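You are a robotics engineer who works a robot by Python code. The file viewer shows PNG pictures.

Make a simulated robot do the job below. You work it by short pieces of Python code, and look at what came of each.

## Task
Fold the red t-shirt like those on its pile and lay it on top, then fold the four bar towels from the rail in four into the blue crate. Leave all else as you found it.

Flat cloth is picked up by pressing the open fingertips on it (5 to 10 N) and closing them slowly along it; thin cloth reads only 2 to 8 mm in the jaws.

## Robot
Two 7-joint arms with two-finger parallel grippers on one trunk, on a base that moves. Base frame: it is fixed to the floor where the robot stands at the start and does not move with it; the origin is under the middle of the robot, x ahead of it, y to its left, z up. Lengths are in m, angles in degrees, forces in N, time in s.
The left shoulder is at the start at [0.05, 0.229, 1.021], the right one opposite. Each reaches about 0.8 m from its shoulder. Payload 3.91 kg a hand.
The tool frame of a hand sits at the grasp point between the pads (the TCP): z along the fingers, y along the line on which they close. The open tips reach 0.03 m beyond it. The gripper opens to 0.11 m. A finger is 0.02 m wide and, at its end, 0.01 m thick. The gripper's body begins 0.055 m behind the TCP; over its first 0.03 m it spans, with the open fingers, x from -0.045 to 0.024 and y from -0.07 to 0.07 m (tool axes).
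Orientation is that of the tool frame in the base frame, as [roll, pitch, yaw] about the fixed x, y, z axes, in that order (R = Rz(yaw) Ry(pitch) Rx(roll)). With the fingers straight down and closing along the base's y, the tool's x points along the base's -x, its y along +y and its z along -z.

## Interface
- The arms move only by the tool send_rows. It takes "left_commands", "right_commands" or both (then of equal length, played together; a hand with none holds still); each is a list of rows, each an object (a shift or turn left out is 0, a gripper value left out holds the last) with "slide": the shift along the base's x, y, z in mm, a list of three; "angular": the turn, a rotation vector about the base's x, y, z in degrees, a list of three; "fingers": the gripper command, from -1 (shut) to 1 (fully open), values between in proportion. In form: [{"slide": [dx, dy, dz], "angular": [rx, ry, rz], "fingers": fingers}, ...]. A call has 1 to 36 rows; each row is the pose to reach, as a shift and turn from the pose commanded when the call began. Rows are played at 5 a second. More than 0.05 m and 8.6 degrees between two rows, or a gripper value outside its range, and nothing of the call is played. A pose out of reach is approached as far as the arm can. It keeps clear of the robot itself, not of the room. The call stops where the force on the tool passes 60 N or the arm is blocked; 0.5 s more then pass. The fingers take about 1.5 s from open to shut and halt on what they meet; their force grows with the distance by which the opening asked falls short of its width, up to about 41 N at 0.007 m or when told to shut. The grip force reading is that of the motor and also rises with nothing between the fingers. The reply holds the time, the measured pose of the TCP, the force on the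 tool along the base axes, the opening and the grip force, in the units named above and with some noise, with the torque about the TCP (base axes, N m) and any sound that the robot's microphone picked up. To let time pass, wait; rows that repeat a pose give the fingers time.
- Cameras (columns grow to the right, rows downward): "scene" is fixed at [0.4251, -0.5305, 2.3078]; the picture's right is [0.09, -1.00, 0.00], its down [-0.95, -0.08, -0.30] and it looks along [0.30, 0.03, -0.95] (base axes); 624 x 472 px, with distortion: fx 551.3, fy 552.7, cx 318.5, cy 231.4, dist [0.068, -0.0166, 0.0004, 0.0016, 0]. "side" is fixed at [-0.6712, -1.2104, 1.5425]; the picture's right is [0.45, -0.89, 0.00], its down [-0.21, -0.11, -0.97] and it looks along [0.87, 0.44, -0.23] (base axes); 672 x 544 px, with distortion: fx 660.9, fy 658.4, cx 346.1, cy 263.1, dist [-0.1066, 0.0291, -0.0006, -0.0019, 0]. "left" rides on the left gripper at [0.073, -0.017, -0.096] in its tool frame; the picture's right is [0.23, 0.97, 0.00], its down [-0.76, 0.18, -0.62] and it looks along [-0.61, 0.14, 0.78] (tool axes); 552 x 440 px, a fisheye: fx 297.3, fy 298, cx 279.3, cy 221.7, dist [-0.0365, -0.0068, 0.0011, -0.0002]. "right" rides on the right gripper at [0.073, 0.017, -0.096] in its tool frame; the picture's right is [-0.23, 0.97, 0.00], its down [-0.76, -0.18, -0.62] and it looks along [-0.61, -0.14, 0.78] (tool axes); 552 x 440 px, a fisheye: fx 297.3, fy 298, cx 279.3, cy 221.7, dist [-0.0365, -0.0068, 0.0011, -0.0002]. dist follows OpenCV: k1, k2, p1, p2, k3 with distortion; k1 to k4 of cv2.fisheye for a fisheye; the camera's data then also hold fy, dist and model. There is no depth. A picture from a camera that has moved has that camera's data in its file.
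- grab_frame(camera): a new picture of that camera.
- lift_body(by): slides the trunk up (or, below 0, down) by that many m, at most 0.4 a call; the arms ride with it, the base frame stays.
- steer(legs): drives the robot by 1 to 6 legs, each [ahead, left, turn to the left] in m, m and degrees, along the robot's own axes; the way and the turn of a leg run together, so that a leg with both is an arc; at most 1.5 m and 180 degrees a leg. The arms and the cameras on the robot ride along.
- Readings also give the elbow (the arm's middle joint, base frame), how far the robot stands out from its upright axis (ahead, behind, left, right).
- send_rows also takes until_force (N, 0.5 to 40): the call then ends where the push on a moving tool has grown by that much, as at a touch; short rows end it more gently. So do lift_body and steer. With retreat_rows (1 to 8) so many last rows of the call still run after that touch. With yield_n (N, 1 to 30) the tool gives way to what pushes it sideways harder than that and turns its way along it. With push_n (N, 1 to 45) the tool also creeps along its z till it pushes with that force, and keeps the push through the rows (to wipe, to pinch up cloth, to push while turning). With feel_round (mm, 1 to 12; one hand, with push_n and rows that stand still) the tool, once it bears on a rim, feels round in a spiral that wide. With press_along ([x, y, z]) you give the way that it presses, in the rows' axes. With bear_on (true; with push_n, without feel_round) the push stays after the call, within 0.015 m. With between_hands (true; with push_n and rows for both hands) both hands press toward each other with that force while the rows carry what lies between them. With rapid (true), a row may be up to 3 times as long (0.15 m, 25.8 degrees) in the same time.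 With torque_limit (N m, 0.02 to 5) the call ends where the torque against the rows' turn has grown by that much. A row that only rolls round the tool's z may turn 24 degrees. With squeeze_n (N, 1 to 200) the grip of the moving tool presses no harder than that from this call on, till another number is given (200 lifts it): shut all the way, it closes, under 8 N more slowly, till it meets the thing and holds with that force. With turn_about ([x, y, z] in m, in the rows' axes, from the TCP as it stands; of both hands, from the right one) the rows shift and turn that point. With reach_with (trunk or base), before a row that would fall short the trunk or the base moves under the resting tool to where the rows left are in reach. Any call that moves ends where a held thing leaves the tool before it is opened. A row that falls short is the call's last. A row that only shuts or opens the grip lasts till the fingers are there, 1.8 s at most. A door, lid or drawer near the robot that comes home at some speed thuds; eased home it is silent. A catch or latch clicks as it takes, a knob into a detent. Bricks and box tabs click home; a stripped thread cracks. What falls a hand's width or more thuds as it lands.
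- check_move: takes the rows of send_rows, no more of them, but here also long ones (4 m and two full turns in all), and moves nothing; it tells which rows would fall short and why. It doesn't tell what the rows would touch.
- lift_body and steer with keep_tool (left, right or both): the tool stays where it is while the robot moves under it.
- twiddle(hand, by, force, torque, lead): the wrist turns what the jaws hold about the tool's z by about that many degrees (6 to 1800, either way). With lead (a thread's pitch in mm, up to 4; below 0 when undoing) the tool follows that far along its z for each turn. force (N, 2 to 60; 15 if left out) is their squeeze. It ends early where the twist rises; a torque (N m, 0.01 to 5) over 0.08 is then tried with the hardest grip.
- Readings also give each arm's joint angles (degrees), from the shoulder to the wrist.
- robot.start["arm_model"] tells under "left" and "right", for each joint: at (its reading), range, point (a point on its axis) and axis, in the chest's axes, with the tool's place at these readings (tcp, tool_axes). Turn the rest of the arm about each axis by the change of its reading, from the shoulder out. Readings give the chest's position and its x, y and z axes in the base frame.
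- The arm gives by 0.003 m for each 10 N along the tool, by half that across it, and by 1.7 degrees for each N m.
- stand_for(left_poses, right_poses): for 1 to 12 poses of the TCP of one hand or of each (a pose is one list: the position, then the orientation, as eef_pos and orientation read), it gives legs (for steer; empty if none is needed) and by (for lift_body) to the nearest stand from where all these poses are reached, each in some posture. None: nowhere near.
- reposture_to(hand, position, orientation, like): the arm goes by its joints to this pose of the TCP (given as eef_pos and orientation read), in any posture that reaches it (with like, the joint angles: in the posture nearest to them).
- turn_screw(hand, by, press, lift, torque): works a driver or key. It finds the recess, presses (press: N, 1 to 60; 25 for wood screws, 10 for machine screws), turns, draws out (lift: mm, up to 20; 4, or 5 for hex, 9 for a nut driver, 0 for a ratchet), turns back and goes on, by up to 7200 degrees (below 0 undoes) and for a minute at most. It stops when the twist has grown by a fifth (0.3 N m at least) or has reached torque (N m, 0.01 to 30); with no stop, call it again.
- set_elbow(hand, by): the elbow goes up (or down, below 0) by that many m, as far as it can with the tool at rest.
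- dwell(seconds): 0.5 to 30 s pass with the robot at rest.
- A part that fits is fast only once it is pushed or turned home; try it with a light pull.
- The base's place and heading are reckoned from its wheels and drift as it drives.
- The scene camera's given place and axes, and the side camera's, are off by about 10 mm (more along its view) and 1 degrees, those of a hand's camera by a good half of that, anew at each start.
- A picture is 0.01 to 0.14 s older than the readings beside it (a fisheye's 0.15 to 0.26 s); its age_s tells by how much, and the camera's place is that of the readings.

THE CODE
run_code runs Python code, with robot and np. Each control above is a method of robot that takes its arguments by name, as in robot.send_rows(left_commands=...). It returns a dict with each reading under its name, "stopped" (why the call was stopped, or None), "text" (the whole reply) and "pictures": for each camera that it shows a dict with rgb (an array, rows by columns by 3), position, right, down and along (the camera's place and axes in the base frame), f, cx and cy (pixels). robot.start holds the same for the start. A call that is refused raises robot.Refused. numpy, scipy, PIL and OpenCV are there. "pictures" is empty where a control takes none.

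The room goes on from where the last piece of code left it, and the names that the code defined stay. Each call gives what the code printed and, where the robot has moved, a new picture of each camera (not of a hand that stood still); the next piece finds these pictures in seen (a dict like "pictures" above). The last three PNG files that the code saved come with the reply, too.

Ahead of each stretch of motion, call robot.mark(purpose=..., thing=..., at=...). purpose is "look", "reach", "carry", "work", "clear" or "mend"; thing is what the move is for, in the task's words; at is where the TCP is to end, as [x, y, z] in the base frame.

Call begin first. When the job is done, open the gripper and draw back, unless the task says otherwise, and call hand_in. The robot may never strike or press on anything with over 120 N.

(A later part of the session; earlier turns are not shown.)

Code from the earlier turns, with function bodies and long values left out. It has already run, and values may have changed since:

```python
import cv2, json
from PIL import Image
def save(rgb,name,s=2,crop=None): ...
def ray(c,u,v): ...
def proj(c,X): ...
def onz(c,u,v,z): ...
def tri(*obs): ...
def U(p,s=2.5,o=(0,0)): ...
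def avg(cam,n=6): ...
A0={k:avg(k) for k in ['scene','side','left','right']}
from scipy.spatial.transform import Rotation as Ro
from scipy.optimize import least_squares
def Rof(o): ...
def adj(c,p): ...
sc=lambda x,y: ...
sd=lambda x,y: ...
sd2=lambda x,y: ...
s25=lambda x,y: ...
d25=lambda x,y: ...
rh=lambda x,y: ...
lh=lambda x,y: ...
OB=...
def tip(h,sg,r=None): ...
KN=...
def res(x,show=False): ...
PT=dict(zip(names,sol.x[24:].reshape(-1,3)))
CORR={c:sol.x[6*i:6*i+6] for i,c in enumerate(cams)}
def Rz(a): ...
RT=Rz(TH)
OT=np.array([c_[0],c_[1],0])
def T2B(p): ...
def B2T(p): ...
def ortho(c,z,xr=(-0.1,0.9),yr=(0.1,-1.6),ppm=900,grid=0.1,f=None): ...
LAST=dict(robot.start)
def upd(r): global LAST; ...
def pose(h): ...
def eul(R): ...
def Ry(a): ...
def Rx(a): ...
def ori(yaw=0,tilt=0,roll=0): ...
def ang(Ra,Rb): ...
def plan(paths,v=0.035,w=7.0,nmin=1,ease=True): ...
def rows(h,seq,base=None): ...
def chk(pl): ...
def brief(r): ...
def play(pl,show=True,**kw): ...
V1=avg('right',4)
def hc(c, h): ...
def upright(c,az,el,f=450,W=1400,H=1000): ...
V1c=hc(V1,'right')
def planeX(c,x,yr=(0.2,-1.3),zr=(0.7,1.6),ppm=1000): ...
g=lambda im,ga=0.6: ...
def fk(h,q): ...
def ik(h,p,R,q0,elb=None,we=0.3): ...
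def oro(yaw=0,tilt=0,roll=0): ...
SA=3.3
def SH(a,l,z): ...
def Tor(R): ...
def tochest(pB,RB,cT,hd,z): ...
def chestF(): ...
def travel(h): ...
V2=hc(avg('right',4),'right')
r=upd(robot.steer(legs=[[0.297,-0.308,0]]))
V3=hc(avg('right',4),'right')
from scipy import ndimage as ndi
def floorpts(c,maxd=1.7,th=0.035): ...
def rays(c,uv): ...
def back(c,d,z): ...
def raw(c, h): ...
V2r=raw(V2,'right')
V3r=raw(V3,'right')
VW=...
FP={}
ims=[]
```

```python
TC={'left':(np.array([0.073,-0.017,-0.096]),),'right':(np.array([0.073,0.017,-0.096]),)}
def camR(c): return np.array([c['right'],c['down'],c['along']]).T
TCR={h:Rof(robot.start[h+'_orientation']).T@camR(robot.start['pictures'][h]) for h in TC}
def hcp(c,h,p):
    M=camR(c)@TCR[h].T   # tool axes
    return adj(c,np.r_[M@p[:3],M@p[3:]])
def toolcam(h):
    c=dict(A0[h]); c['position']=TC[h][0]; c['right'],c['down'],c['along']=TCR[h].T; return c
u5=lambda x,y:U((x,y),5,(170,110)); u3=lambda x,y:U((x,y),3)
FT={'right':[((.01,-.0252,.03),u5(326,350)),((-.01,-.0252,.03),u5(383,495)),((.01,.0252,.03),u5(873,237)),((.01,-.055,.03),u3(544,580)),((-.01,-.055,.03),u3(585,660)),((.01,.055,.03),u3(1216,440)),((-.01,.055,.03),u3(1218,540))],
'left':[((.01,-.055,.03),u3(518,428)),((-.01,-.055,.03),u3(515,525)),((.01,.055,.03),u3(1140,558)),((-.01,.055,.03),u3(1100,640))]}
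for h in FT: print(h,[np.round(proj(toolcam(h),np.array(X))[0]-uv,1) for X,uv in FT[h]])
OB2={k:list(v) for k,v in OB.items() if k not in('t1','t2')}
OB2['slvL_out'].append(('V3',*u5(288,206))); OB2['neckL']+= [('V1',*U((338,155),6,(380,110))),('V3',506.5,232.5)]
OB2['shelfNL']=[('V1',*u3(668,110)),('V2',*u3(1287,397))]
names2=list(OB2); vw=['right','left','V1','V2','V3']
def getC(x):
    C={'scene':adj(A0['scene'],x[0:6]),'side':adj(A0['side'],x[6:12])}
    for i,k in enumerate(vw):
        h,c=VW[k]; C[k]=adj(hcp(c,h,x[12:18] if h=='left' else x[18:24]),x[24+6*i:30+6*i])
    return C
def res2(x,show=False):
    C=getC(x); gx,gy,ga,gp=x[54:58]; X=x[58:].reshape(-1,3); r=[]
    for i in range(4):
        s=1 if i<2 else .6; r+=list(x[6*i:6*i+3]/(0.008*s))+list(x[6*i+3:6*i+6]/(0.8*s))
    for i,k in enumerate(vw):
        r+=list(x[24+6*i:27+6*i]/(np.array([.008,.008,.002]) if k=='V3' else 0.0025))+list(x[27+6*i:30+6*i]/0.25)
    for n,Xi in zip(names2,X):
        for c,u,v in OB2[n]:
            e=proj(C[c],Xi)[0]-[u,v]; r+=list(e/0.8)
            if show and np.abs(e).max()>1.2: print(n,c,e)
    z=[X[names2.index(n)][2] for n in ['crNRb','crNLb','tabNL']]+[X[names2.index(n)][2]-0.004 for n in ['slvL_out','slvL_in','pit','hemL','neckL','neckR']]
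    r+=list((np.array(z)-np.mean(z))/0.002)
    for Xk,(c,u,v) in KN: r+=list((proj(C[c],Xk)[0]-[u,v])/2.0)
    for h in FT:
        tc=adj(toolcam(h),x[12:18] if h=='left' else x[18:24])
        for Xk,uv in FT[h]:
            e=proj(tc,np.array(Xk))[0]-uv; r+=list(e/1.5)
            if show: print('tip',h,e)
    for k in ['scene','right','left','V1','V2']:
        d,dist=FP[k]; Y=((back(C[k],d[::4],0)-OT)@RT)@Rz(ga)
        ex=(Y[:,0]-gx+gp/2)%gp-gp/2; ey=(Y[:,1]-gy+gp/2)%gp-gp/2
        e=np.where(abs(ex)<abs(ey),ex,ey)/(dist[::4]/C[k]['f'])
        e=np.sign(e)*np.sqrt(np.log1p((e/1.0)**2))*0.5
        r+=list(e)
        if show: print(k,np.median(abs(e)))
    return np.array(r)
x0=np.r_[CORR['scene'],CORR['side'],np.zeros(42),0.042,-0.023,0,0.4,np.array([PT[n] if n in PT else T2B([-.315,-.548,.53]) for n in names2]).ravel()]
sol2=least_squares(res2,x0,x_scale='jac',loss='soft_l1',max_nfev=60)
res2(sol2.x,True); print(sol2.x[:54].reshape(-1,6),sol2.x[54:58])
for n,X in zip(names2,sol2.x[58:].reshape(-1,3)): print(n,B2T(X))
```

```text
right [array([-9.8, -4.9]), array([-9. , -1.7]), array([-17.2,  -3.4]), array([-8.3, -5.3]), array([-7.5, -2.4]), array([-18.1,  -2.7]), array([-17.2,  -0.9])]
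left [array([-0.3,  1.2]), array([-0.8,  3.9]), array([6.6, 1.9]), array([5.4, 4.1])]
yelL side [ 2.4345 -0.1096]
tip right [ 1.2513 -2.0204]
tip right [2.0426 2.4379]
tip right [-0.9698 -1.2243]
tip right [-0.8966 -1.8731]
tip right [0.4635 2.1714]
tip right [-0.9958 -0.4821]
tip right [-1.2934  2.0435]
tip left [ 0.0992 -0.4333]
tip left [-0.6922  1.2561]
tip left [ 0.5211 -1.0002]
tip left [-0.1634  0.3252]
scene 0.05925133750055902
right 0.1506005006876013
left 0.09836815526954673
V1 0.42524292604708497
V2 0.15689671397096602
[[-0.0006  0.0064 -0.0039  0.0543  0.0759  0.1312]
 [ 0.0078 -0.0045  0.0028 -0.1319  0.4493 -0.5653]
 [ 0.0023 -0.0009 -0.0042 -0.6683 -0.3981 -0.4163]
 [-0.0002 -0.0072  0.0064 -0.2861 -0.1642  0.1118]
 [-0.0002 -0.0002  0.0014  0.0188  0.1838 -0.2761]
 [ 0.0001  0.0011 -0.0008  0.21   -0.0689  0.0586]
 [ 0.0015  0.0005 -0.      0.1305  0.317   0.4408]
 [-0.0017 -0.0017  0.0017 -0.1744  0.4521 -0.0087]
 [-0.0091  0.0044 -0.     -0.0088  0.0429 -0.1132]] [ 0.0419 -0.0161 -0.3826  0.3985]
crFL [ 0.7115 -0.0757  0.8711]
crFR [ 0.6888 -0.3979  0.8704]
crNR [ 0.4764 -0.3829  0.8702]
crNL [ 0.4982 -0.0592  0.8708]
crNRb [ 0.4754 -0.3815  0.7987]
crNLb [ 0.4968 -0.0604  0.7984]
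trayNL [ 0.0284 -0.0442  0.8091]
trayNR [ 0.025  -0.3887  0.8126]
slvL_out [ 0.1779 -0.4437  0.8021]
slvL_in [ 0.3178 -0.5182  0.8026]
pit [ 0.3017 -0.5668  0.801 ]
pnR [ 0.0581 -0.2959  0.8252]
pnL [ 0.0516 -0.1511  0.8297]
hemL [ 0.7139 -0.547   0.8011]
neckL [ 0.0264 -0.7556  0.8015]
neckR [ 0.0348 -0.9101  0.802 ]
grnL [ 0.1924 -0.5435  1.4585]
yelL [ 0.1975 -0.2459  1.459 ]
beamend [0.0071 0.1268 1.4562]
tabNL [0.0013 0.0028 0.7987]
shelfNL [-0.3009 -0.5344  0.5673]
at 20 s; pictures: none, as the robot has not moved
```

```python
CC={'scene':sol2.x[0:6],'side':sol2.x[6:12],'left':sol2.x[12:18],'right':sol2.x[18:24]}; GRID=sol2.x[54:58].copy()
RO=RT.copy(); OO=OT-np.array([-0.0091,0.0044,0])
def T2R(p): return OO+RO@np.array(p,float)
def R2T(p): return (np.array(p,float)-OO)@RO
def tcam(c,name):
    if name in('scene','side'): c=adj(c,CC[name]); o,R=OT,RT
    else: c=hcp(c,name,CC[name]); o,R=OO,RO
    c['position']=(c['position']-o)@R
    for k in ['right','down','along']: c[k]=c[k]@R
    return c
def look(name,n=3): return tcam(avg(name,n),name)
idf=lambda p:np.array(p,float)
def top(c,z,xr,yr,ppm=1400,grid=0.05): return ortho(c,z,xr,yr,ppm,grid,idf)
def pose(h): return R2T(LAST[h+'_eef_pos']),RO.T@Rof(LAST[h+'_orientation'])
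def rows(h,seq,base=None):
    p0,R0=base or pose(h); out=[]
    for p,R,g in seq:
        r={'slide':[float(x) for x in RO@(np.array(p)-p0)*1000],'angular':[float(x) for x in RO@Ro.from_matrix(R@R0.T).as_rotvec(degrees=True)]}
        if g is not None: r['fingers']=float(g)
        out.append(r)
    return out
def basepose():
    c,Rb=chestF(); Rb=RO.T@Rb; c=R2T(c); return c[0],c[1],np.degrees(np.arctan2(Rb[1,0],Rb[0,0])),c[2]
def brief(r):
    s='t=%.1f stop=%s'%(r['t'],r['stopped'])
    for h in ['left','right']:
        s+='\n %s T%s rpyT%s F%s w=%.4f gf=%.1f elbT%s q%s'%(h[0],np.round(R2T(r[h+'_eef_pos']),4),eul(RO.T@Rof(r[h+'_orientation'])).round(1),(np.array(r[h+'_ft_force'])@RO).round(1),r[h+'_gripper_width'],r[h+'_finger_force'],np.round(R2T(r[h+'_elbow']),2),np.round(r[h+'_joint angles']).astype(int).tolist())
    s+='\n baseT %s out %s'%(np.round(basepose(),3),r['stands out'])
    extra=[l for l in r['text'].split('\n') if not any(l.startswith(k) for k in ['t:','left_','right_','trunk travel','robot x','stands out','chest '])]
    if extra: s+='\n '+' | '.join(extra)
    print(s)
def mark(purpose,thing,p): robot.mark(purpose=purpose,thing=thing,at=[float(x) for x in T2R(p)])
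def gw(w): return w/0.055-1
def png(im,n): Image.fromarray(im).save(n)
SO=np.array([0.0306,-0.833,0])
Rg=oro(SA); G=SH(.203,.328,0.845)
mark('reach','red t-shirt, left sleeve',SH(.203,.328,0.83))
r=play(plan({'right':[(G,Rg,None)]},v=0.03),show=False)
r=play({'right':[(G-[0,0,0.004*i],Rg,None) for i in range(1,8)]},until_force=3)
c=look('right'); png(top(c,0.802,(0.05,0.32),(-0.35,-0.7),2600),'a.png')
```

```text
t=22.3 stop=stopped in row 5 (right hand): the force on the tool changed by as much as was asked; the commanded pose now lies on the row's line, as far along as the tool got
 l T[-0.0985  0.0552  0.8054] rpyT[ 179.9   35.1 -163.5] F[-0.2  0.3 -0.4] w=0.1101 gf=0.2 elbT[-0.5  -0.    0.91] q[-36, 6, -10, 140, -8, -69, 12]
 r T[ 0.2145 -0.4937  0.8331] rpyT[180.   -0.1   3.1] F[-0.2 -0.5  1.4] w=0.0504 gf=0.1 elbT[ 0.01 -0.65  1.17] q[94, 68, -123, 94, -90, 61, 39]
 baseT [-0.314 -0.218 16.585  1.17 ] out [0.52, 0.3, 0.31, 0.58]
 right joints allow a turn about the tool's z of: [130.0, -210.0] | stopped in row 5 (right hand): the force on the tool changed by as much as was asked; the commanded pose now lies on the row's line, as far along as the tool got
at 22 s; pictures: scene, right, side, a.png
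```

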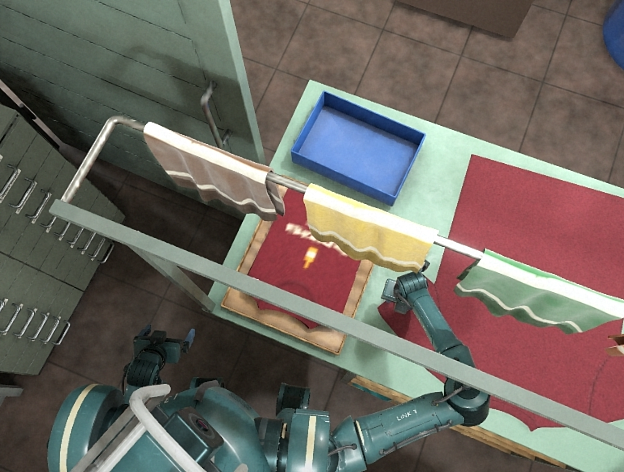

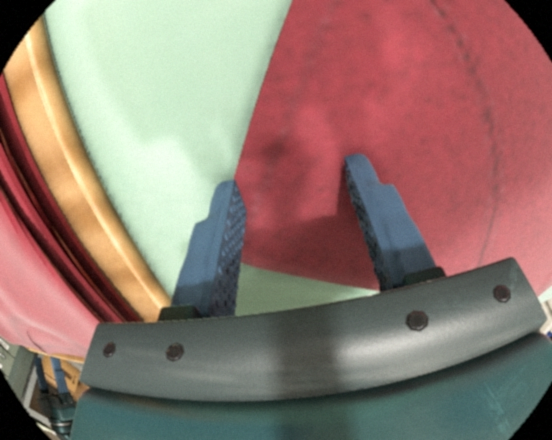

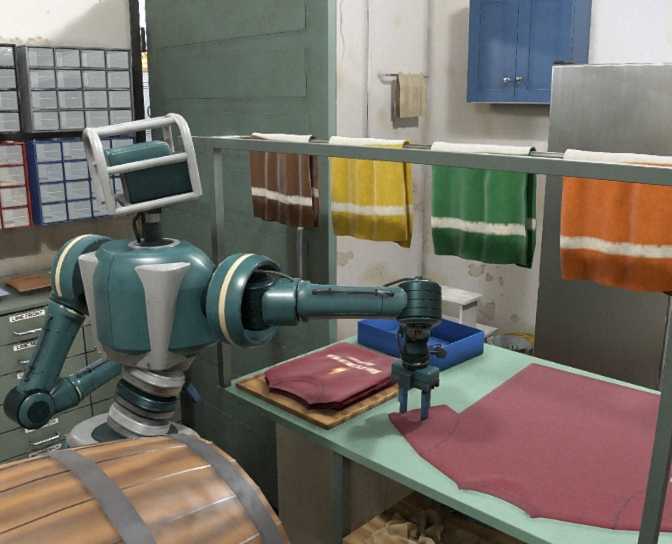

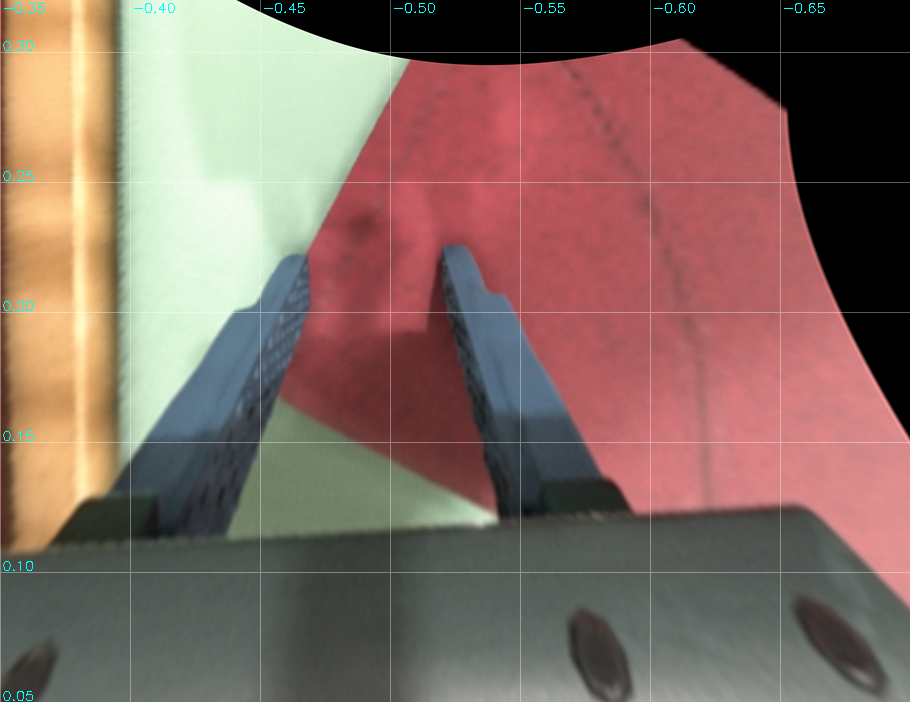

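```python
def pinchseq(h,w0,keep,n=9,pre=3,post=3,wend=0.0):
    """keep: unit vector (table frame) from the TCP toward the finger that stays put, or zero"""
    p,R=pose(h); keep=np.array(keep,float); seq=[(p,R,None)]*pre
    for i in range(1,n+1):
        w=w0+(wend-w0)*i/n; seq.append((p+keep*min((w0-w),w0-0.004)/2,R,gw(w)))
    return seq+[seq[-1]]*post
nL=Rz(SA)@np.array([0,1.,0]); uA=Rz(SA)@np.array([1.,0,0])
mark('work','red t-shirt, left sleeve',SH(.203,.305,0.83))
r=play({'right':pinchseq('right',0.0504,-nL)},push_n=7)
c=look('right'); save(c['rgb'],'a.png',4,(130,40,450,320))
```

```text
t=30.3 stop=None
 l T[-0.0987  0.0554  0.8056] rpyT[-180.    35.2 -163.5] F[-0.3  0.3 -0.2] w=0.1101 gf=0.0 elbT[-0.5  -0.    0.91] q[-36, 6, -10, 140, -8, -69, 12]
 r T[ 0.2166 -0.5149  0.8322] rpyT[-179.6    0.     3.4] F[-0.1  0.1  7.6] w=0.0042 gf=4.8 elbT[-0.   -0.66  1.17] q[93, 70, -122, 92, -89, 61, 34]
 baseT [-0.314 -0.217 16.585  1.17 ] out [0.52, 0.3, 0.31, 0.58]
 right joints allow a turn about the tool's z of: [130.0, -200.0]
at 30 s; pictures: scene, right, side, a.png
```

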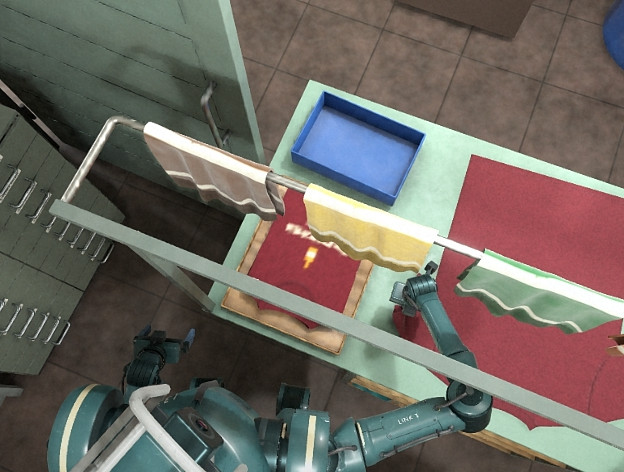

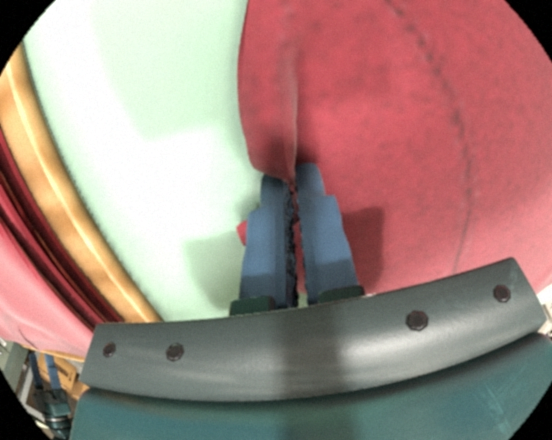

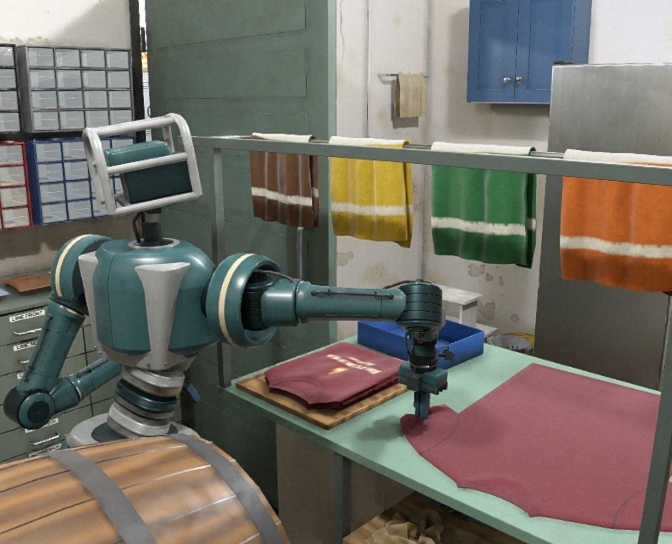

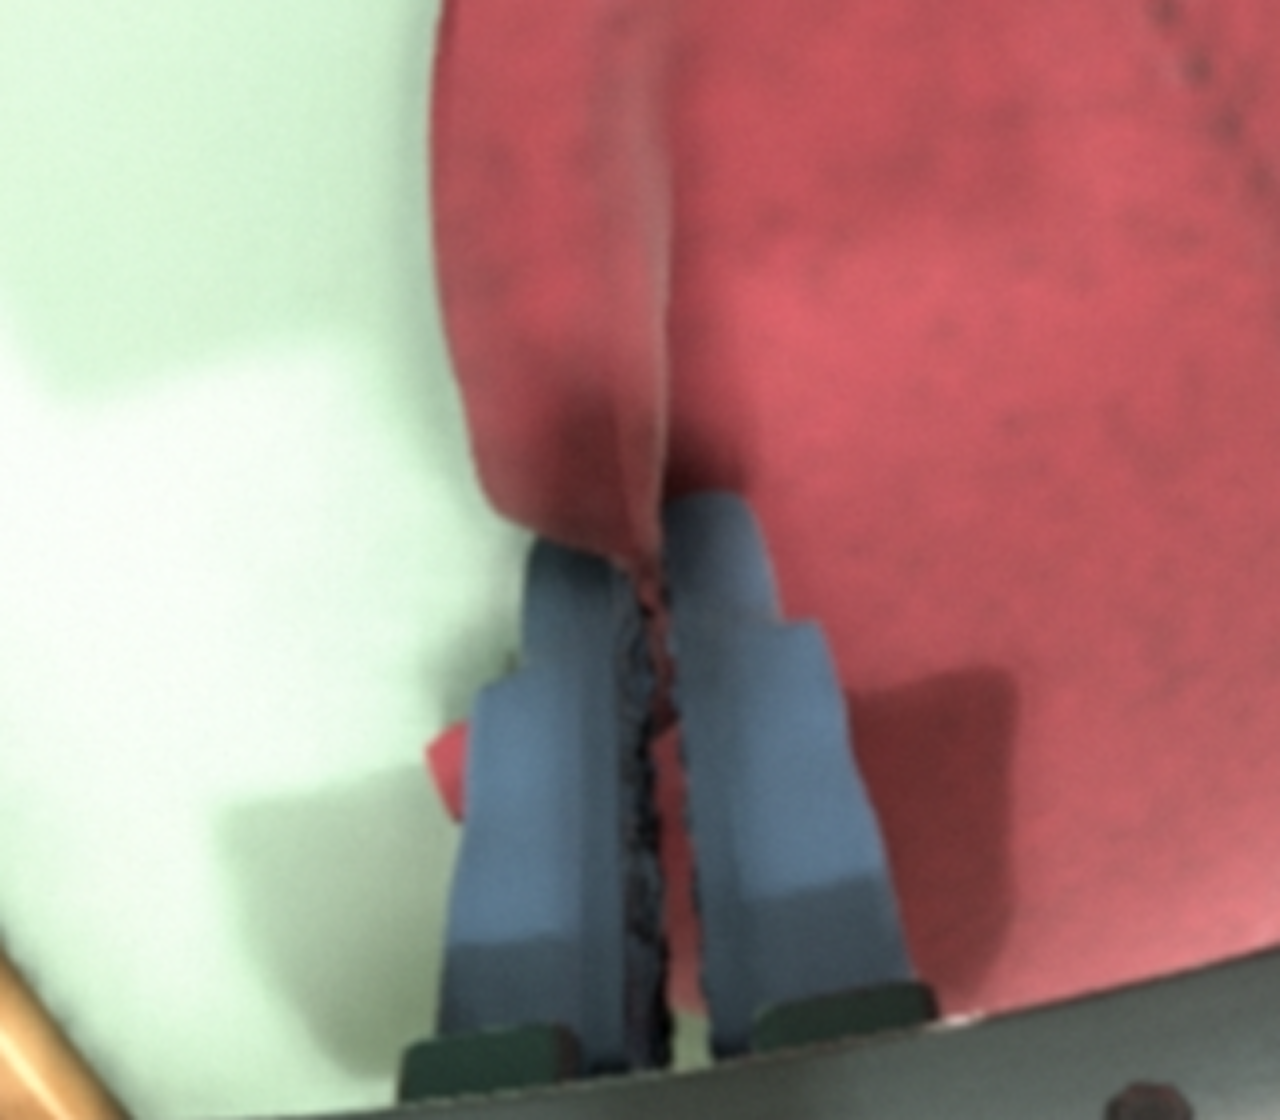

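```python
def tp(tip,R,g=None): return (np.array(tip,float)-0.03*R[:,2],R,g)
Z0=0.803
arc=[tp(SH(.203,.288,Z0+.05),oro(SA),-1),tp(SH(.203,.23,Z0+.11),oro(SA,0,-3)),tp(SH(.203,.14,Z0+.135),oro(SA,3,-6))]
arc2=[tp(SH(.203,.05,Z0+.10),oro(SA,6,-11)),tp(SH(.203,-.005,Z0+.05),oro(SA,8,-15)),tp(SH(.203,-.023,Z0+.02),oro(SA,8,-16))]
print(chk(plan({'right':arc+arc2},v=0.03)))
mark('work','red t-shirt, left sleeve',SH(.203,-.02,0.85))
r=play(plan({'right':arc},v=0.022))
save(look('side')['rgb'],'a.png',5,(350,300,672,544))
```

```text
every row is in reach
t=33.2 stop=None
 l T[-0.0984  0.0552  0.8055] rpyT[ 179.9   35.1 -163.5] F[-0.8  0.6  0. ] w=0.1101 gf=0.1 elbT[-0.5  -0.    0.91] q[-36, 6, -10, 140, -8, -69, 12]
 r T[ 0.2223 -0.6798  0.9638] rpyT[173.7  -2.9   3.6] F[ 0.2 -0.6  0. ] w=0.0030 gf=41.1 elbT[-0.08 -0.71  1.17] q[106, 88, -110, 86, -96, 85, 11]
 baseT [-0.314 -0.218 16.585  1.17 ] out [0.47, 0.3, 0.31, 0.65]
 right joints allow a turn about the tool's z of: [160.0, -180.0]
at 34 s; pictures: scene, right, side, a.png
```

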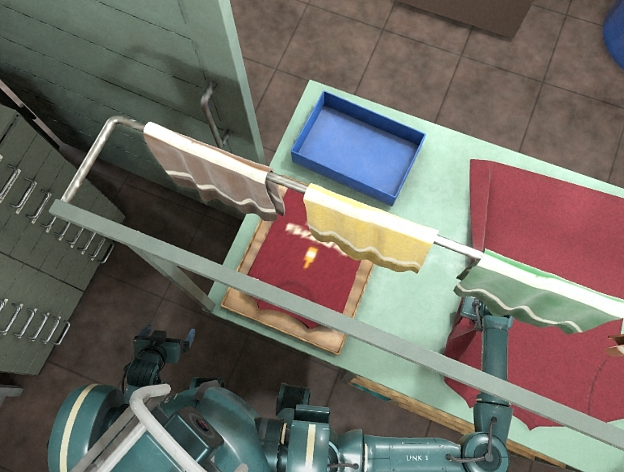

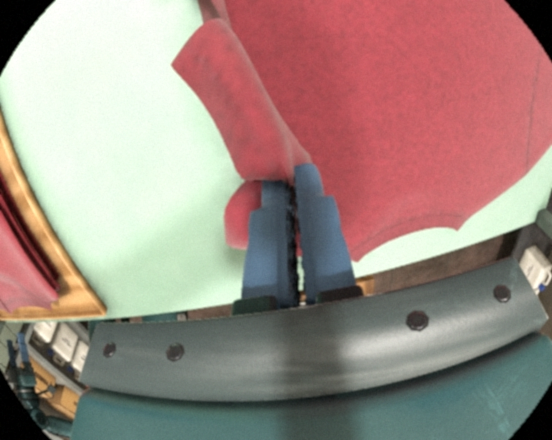

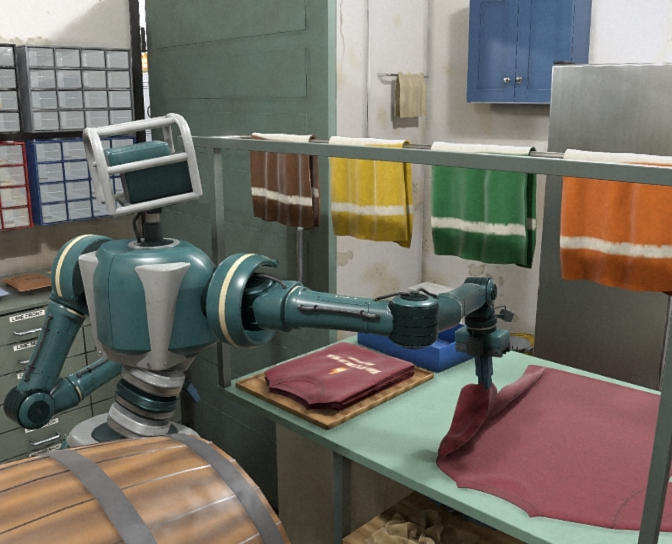

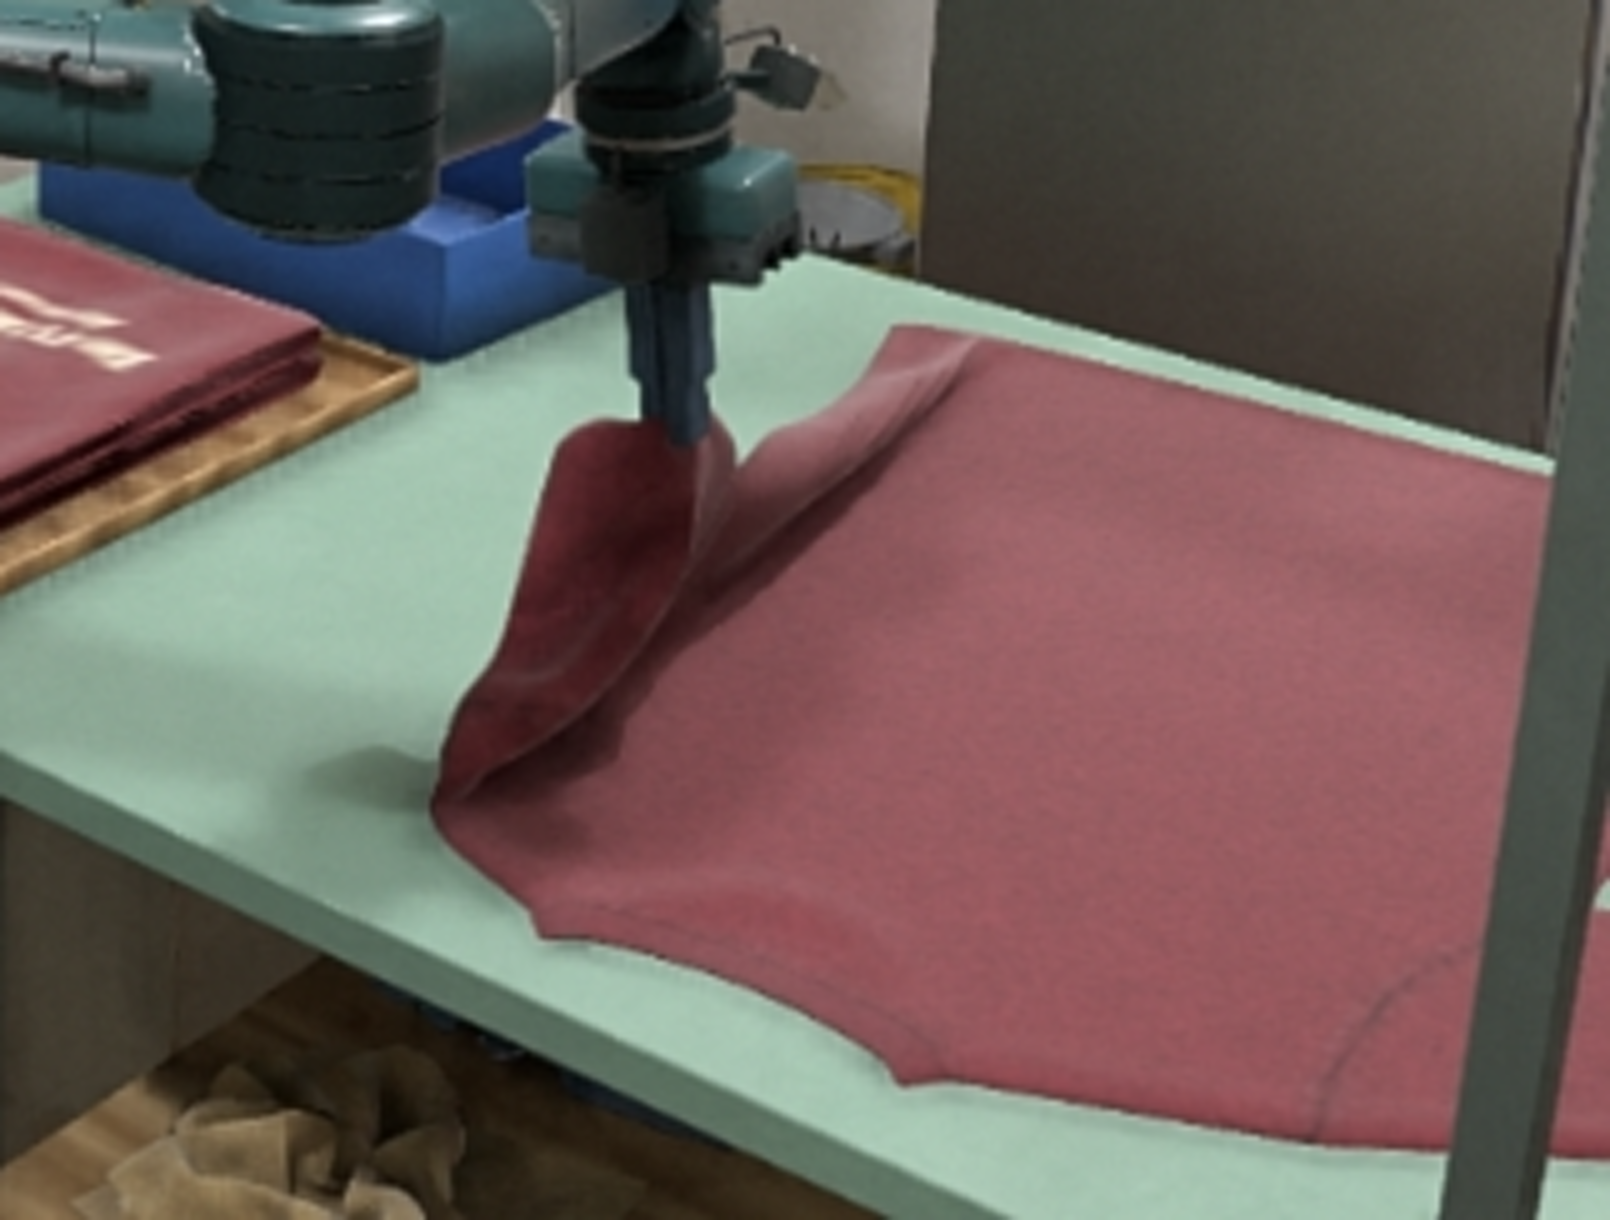

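```python
r=play(plan({'right':arc2},v=0.02))
def views(z=0.803,xr=(-0.03,0.8),yr=(-0.38,-1.2),ppm=1000,n='a.png',lines=True):
    a=top(look('scene'),z,xr,yr,ppm); b=top(look('side'),z,xr,yr,ppm)
    if lines:
        for im in (a,b):
            for l in (0.1375,-0.1375):
                q=[SH(t,l,0) for t in (0,0.7)]; q=[(int((yr[0]-p[1])*ppm),int((xr[1]-p[0])*ppm)) for p in q]; cv2.line(im,q[0],q[1],(255,255,0),1)
    png(np.hstack([a,b]),n)
views(); save(look('side')['rgb'],'b.png',5,(350,300,672,544)); save(look('right')['rgb'],'c.png',2.5)
```

```text
t=36.8 stop=None
 l T[-0.0983  0.0552  0.8055] rpyT[ 179.9   35.1 -163.5] F[-0.4  0.4 -0.2] w=0.1101 gf=0.1 elbT[-0.5  -0.    0.91] q[-36, 6, -10, 140, -8, -69, 12]
 r T[ 0.2301 -0.8365  0.8515] rpyT[163.8  -7.6   5.6] F[ 0.3 -0.5  0.1] w=0.0030 gf=40.3 elbT[-0.06 -0.7   1.16] q[87, 83, -118, 56, -87, 52, -11]
 baseT [-0.314 -0.218 16.585  1.17 ] out [0.43, 0.3, 0.31, 0.79]
 right joints allow a turn about the tool's z of: [180.0, -160.0]
at 38 s; pictures: scene, right, side, a.png, b.png, c.png
```

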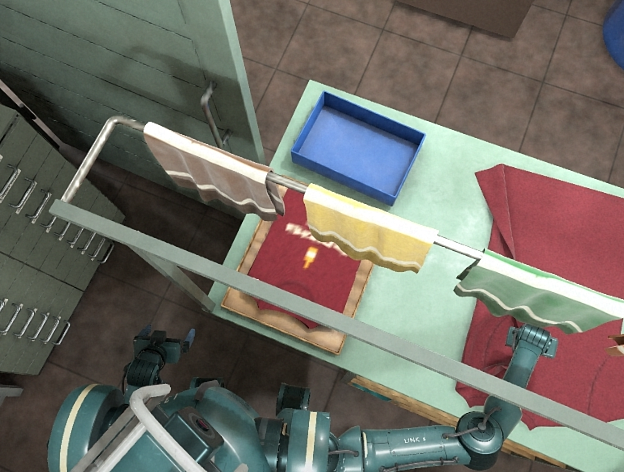

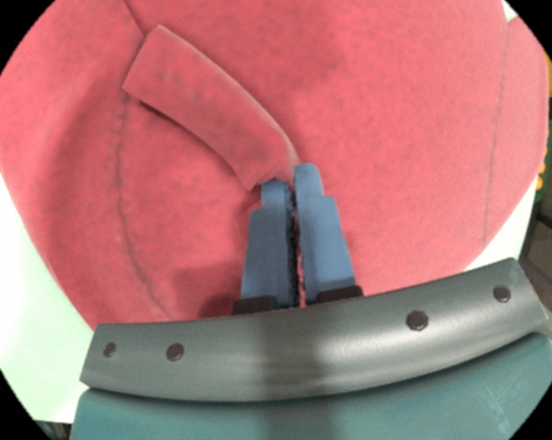

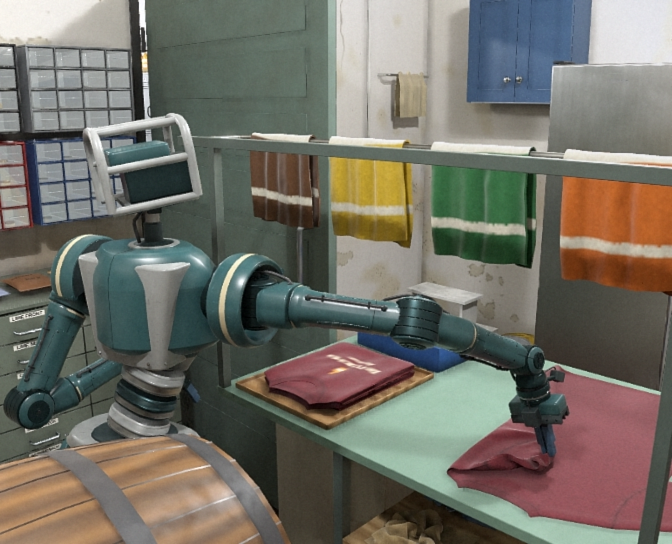

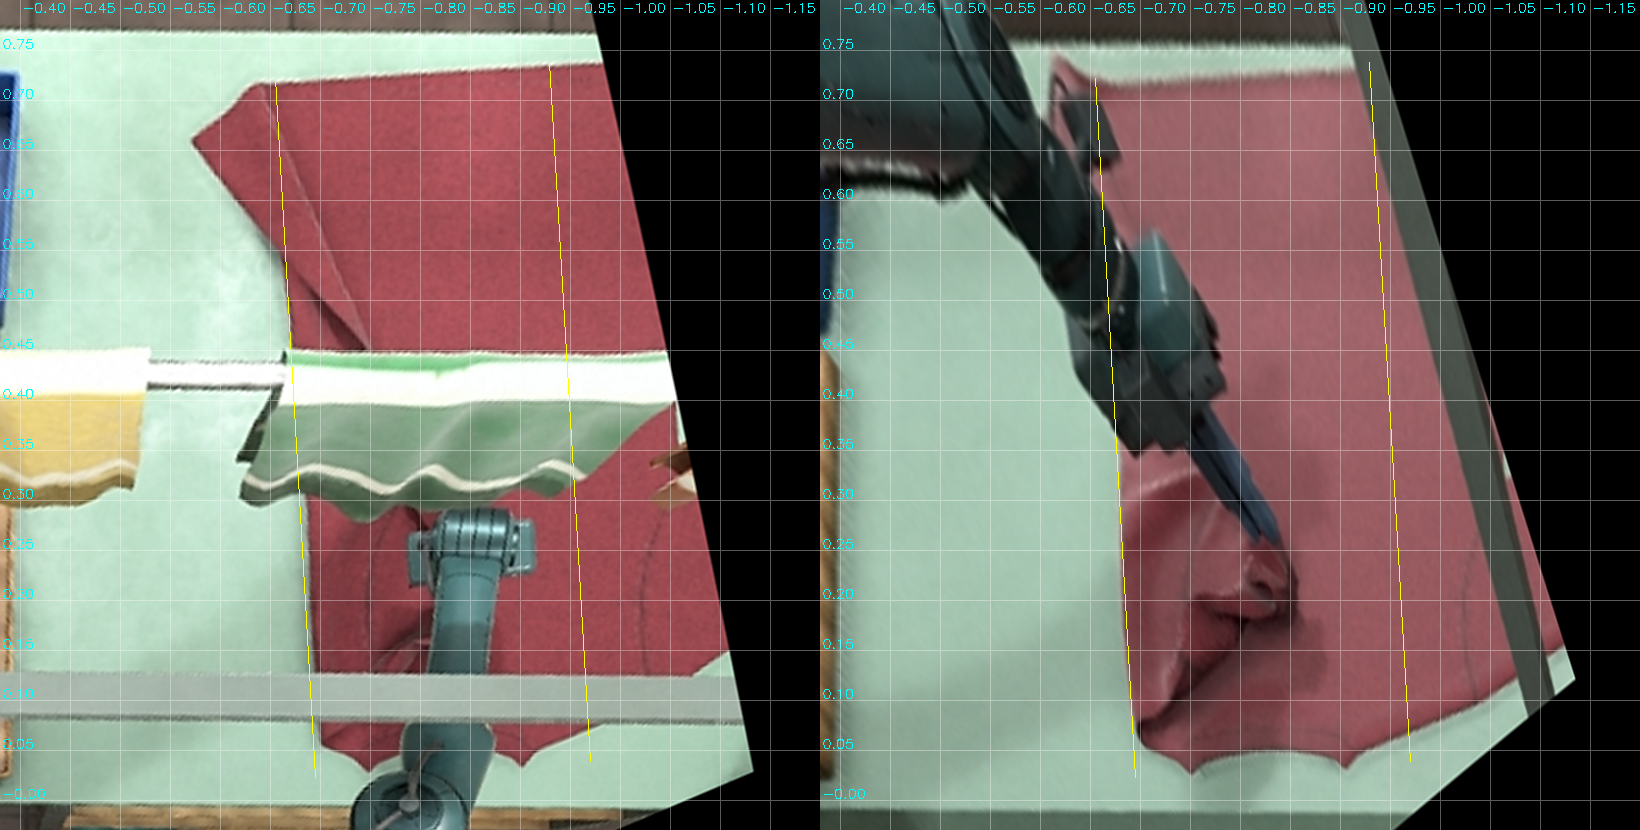

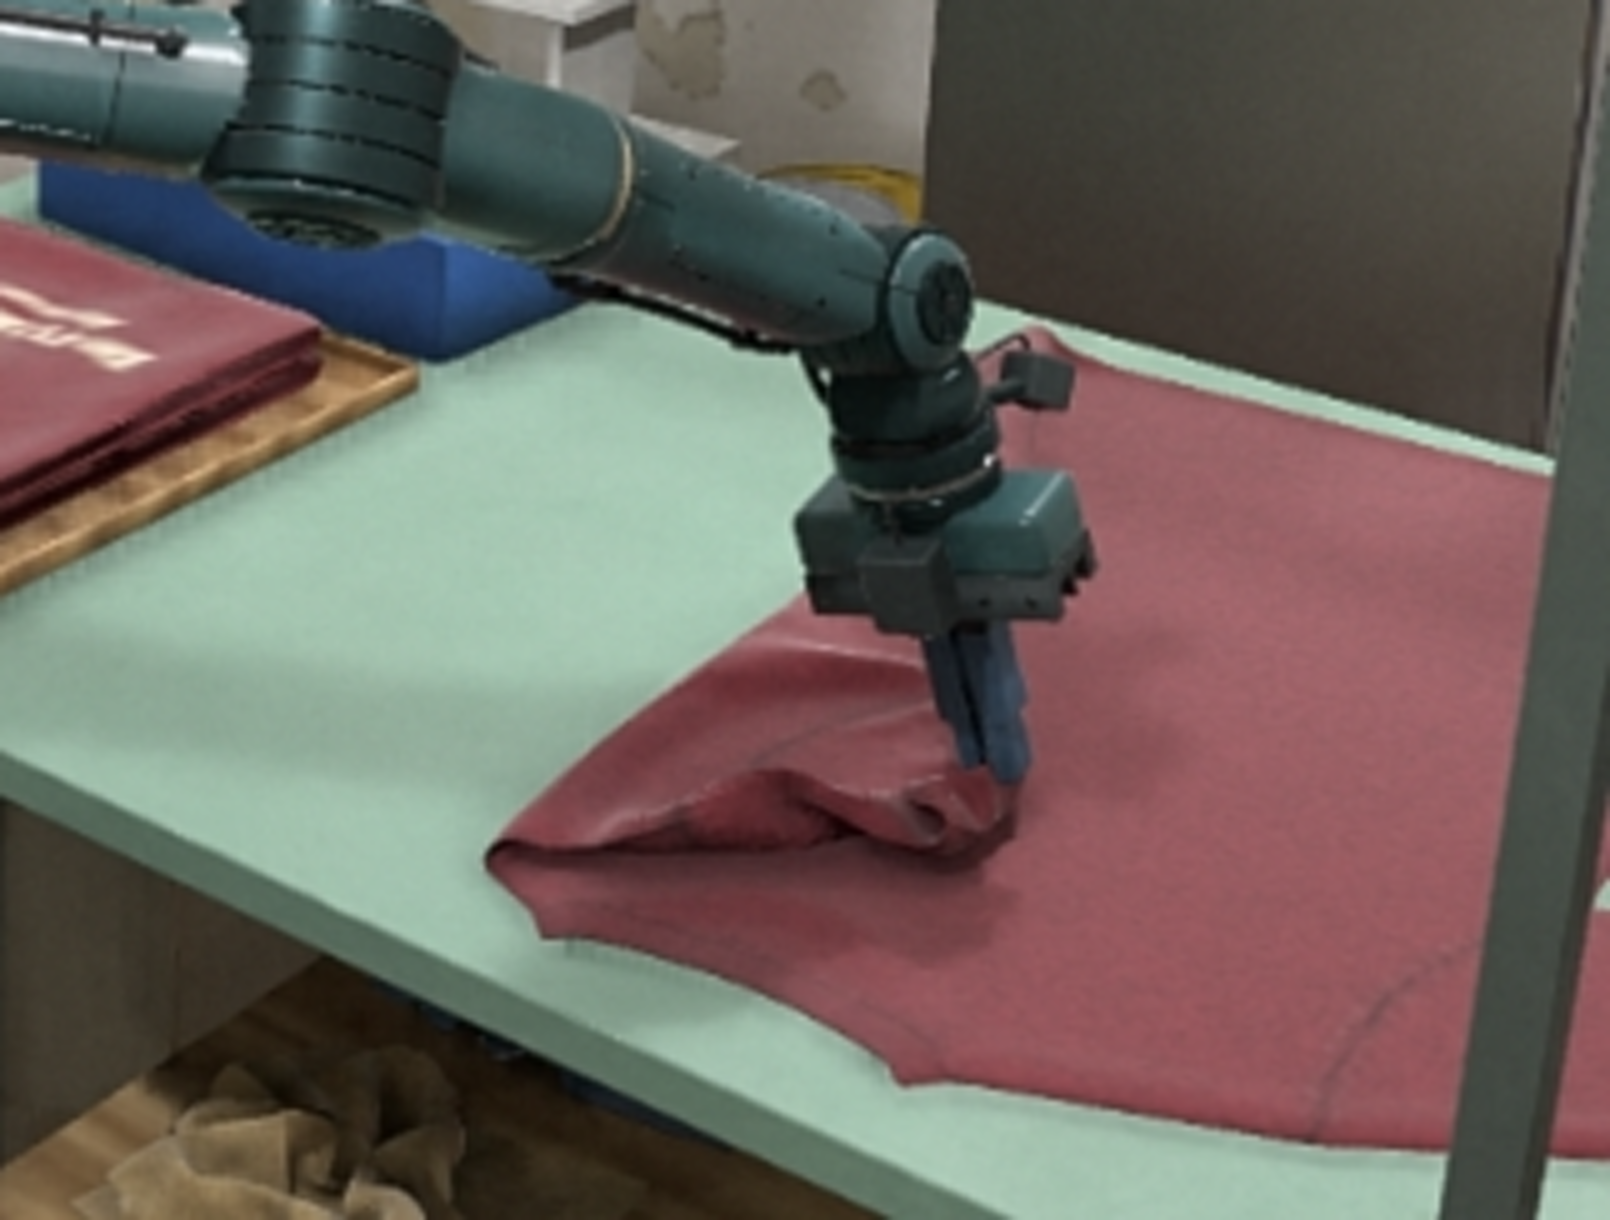

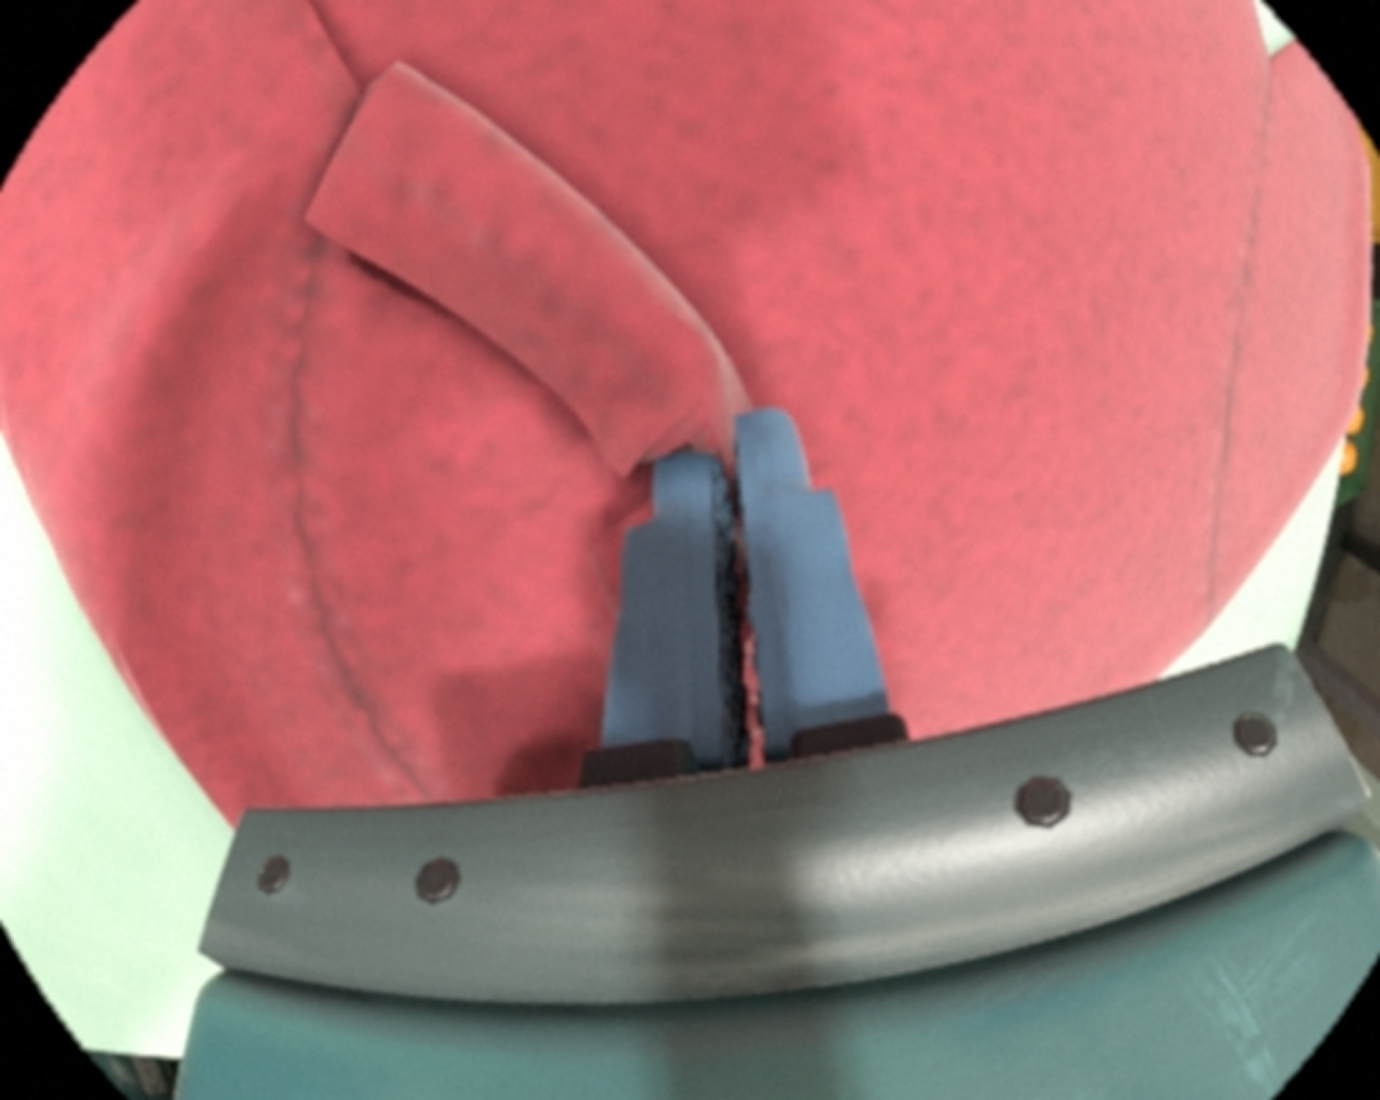

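```python
Re=oro(SA,8,-16)
pe=tp(SH(.203,-.026,Z0+.010),Re)[0]
seq=[((pose('right')[0]+pe)/2,Re,None),(pe,Re,None),(pe-nL*0.006,Re,gw(0.02)),(pe-nL*0.012+[0,0,.002],Re,gw(0.035)),(pe-nL*0.014+[0,0,.008],Re,gw(0.04)),(pe-nL*0.014+[0,0,.025],Re,None),(pe-nL*0.01+[0,0,.05],Re,None)]
mark('clear','red t-shirt, left sleeve',[0.02,-0.53,0.96])
r=play({'right':seq},show=False)
r=play(plan({'right':[(np.array([0.17,-0.74,0.95]),oro(SA,5,-8),None),(np.array([0.02,-0.53,0.96]),oro(SA),None)]},v=0.04))
views(); save(look('side')['rgb'],'b.png',5,(350,300,672,544))
```

```text
t=42.5 stop=None
 l T[-0.0983  0.0551  0.8055] rpyT[ 179.9   35.1 -163.5] F[-0.6  0.2 -0.1] w=0.1101 gf=0.0 elbT[-0.5  -0.    0.91] q[-36, 6, -10, 140, -8, -69, 12]
 r T[ 0.0196 -0.5306  0.9602] rpyT[180.   -0.1   3.3] F[ 0.3 -0.4 -0.1] w=0.0396 gf=0.0 elbT[-0.2  -0.73  1.14] q[105, 112, -107, 140, -96, 92, 43]
 baseT [-0.313 -0.218 16.58   1.172] out [0.32, 0.3, 0.31, 0.59]
 right joints allow a turn about the tool's z of: [130.0, -210.0]
at 42 s; pictures: scene, right, side, a.png, b.png
```

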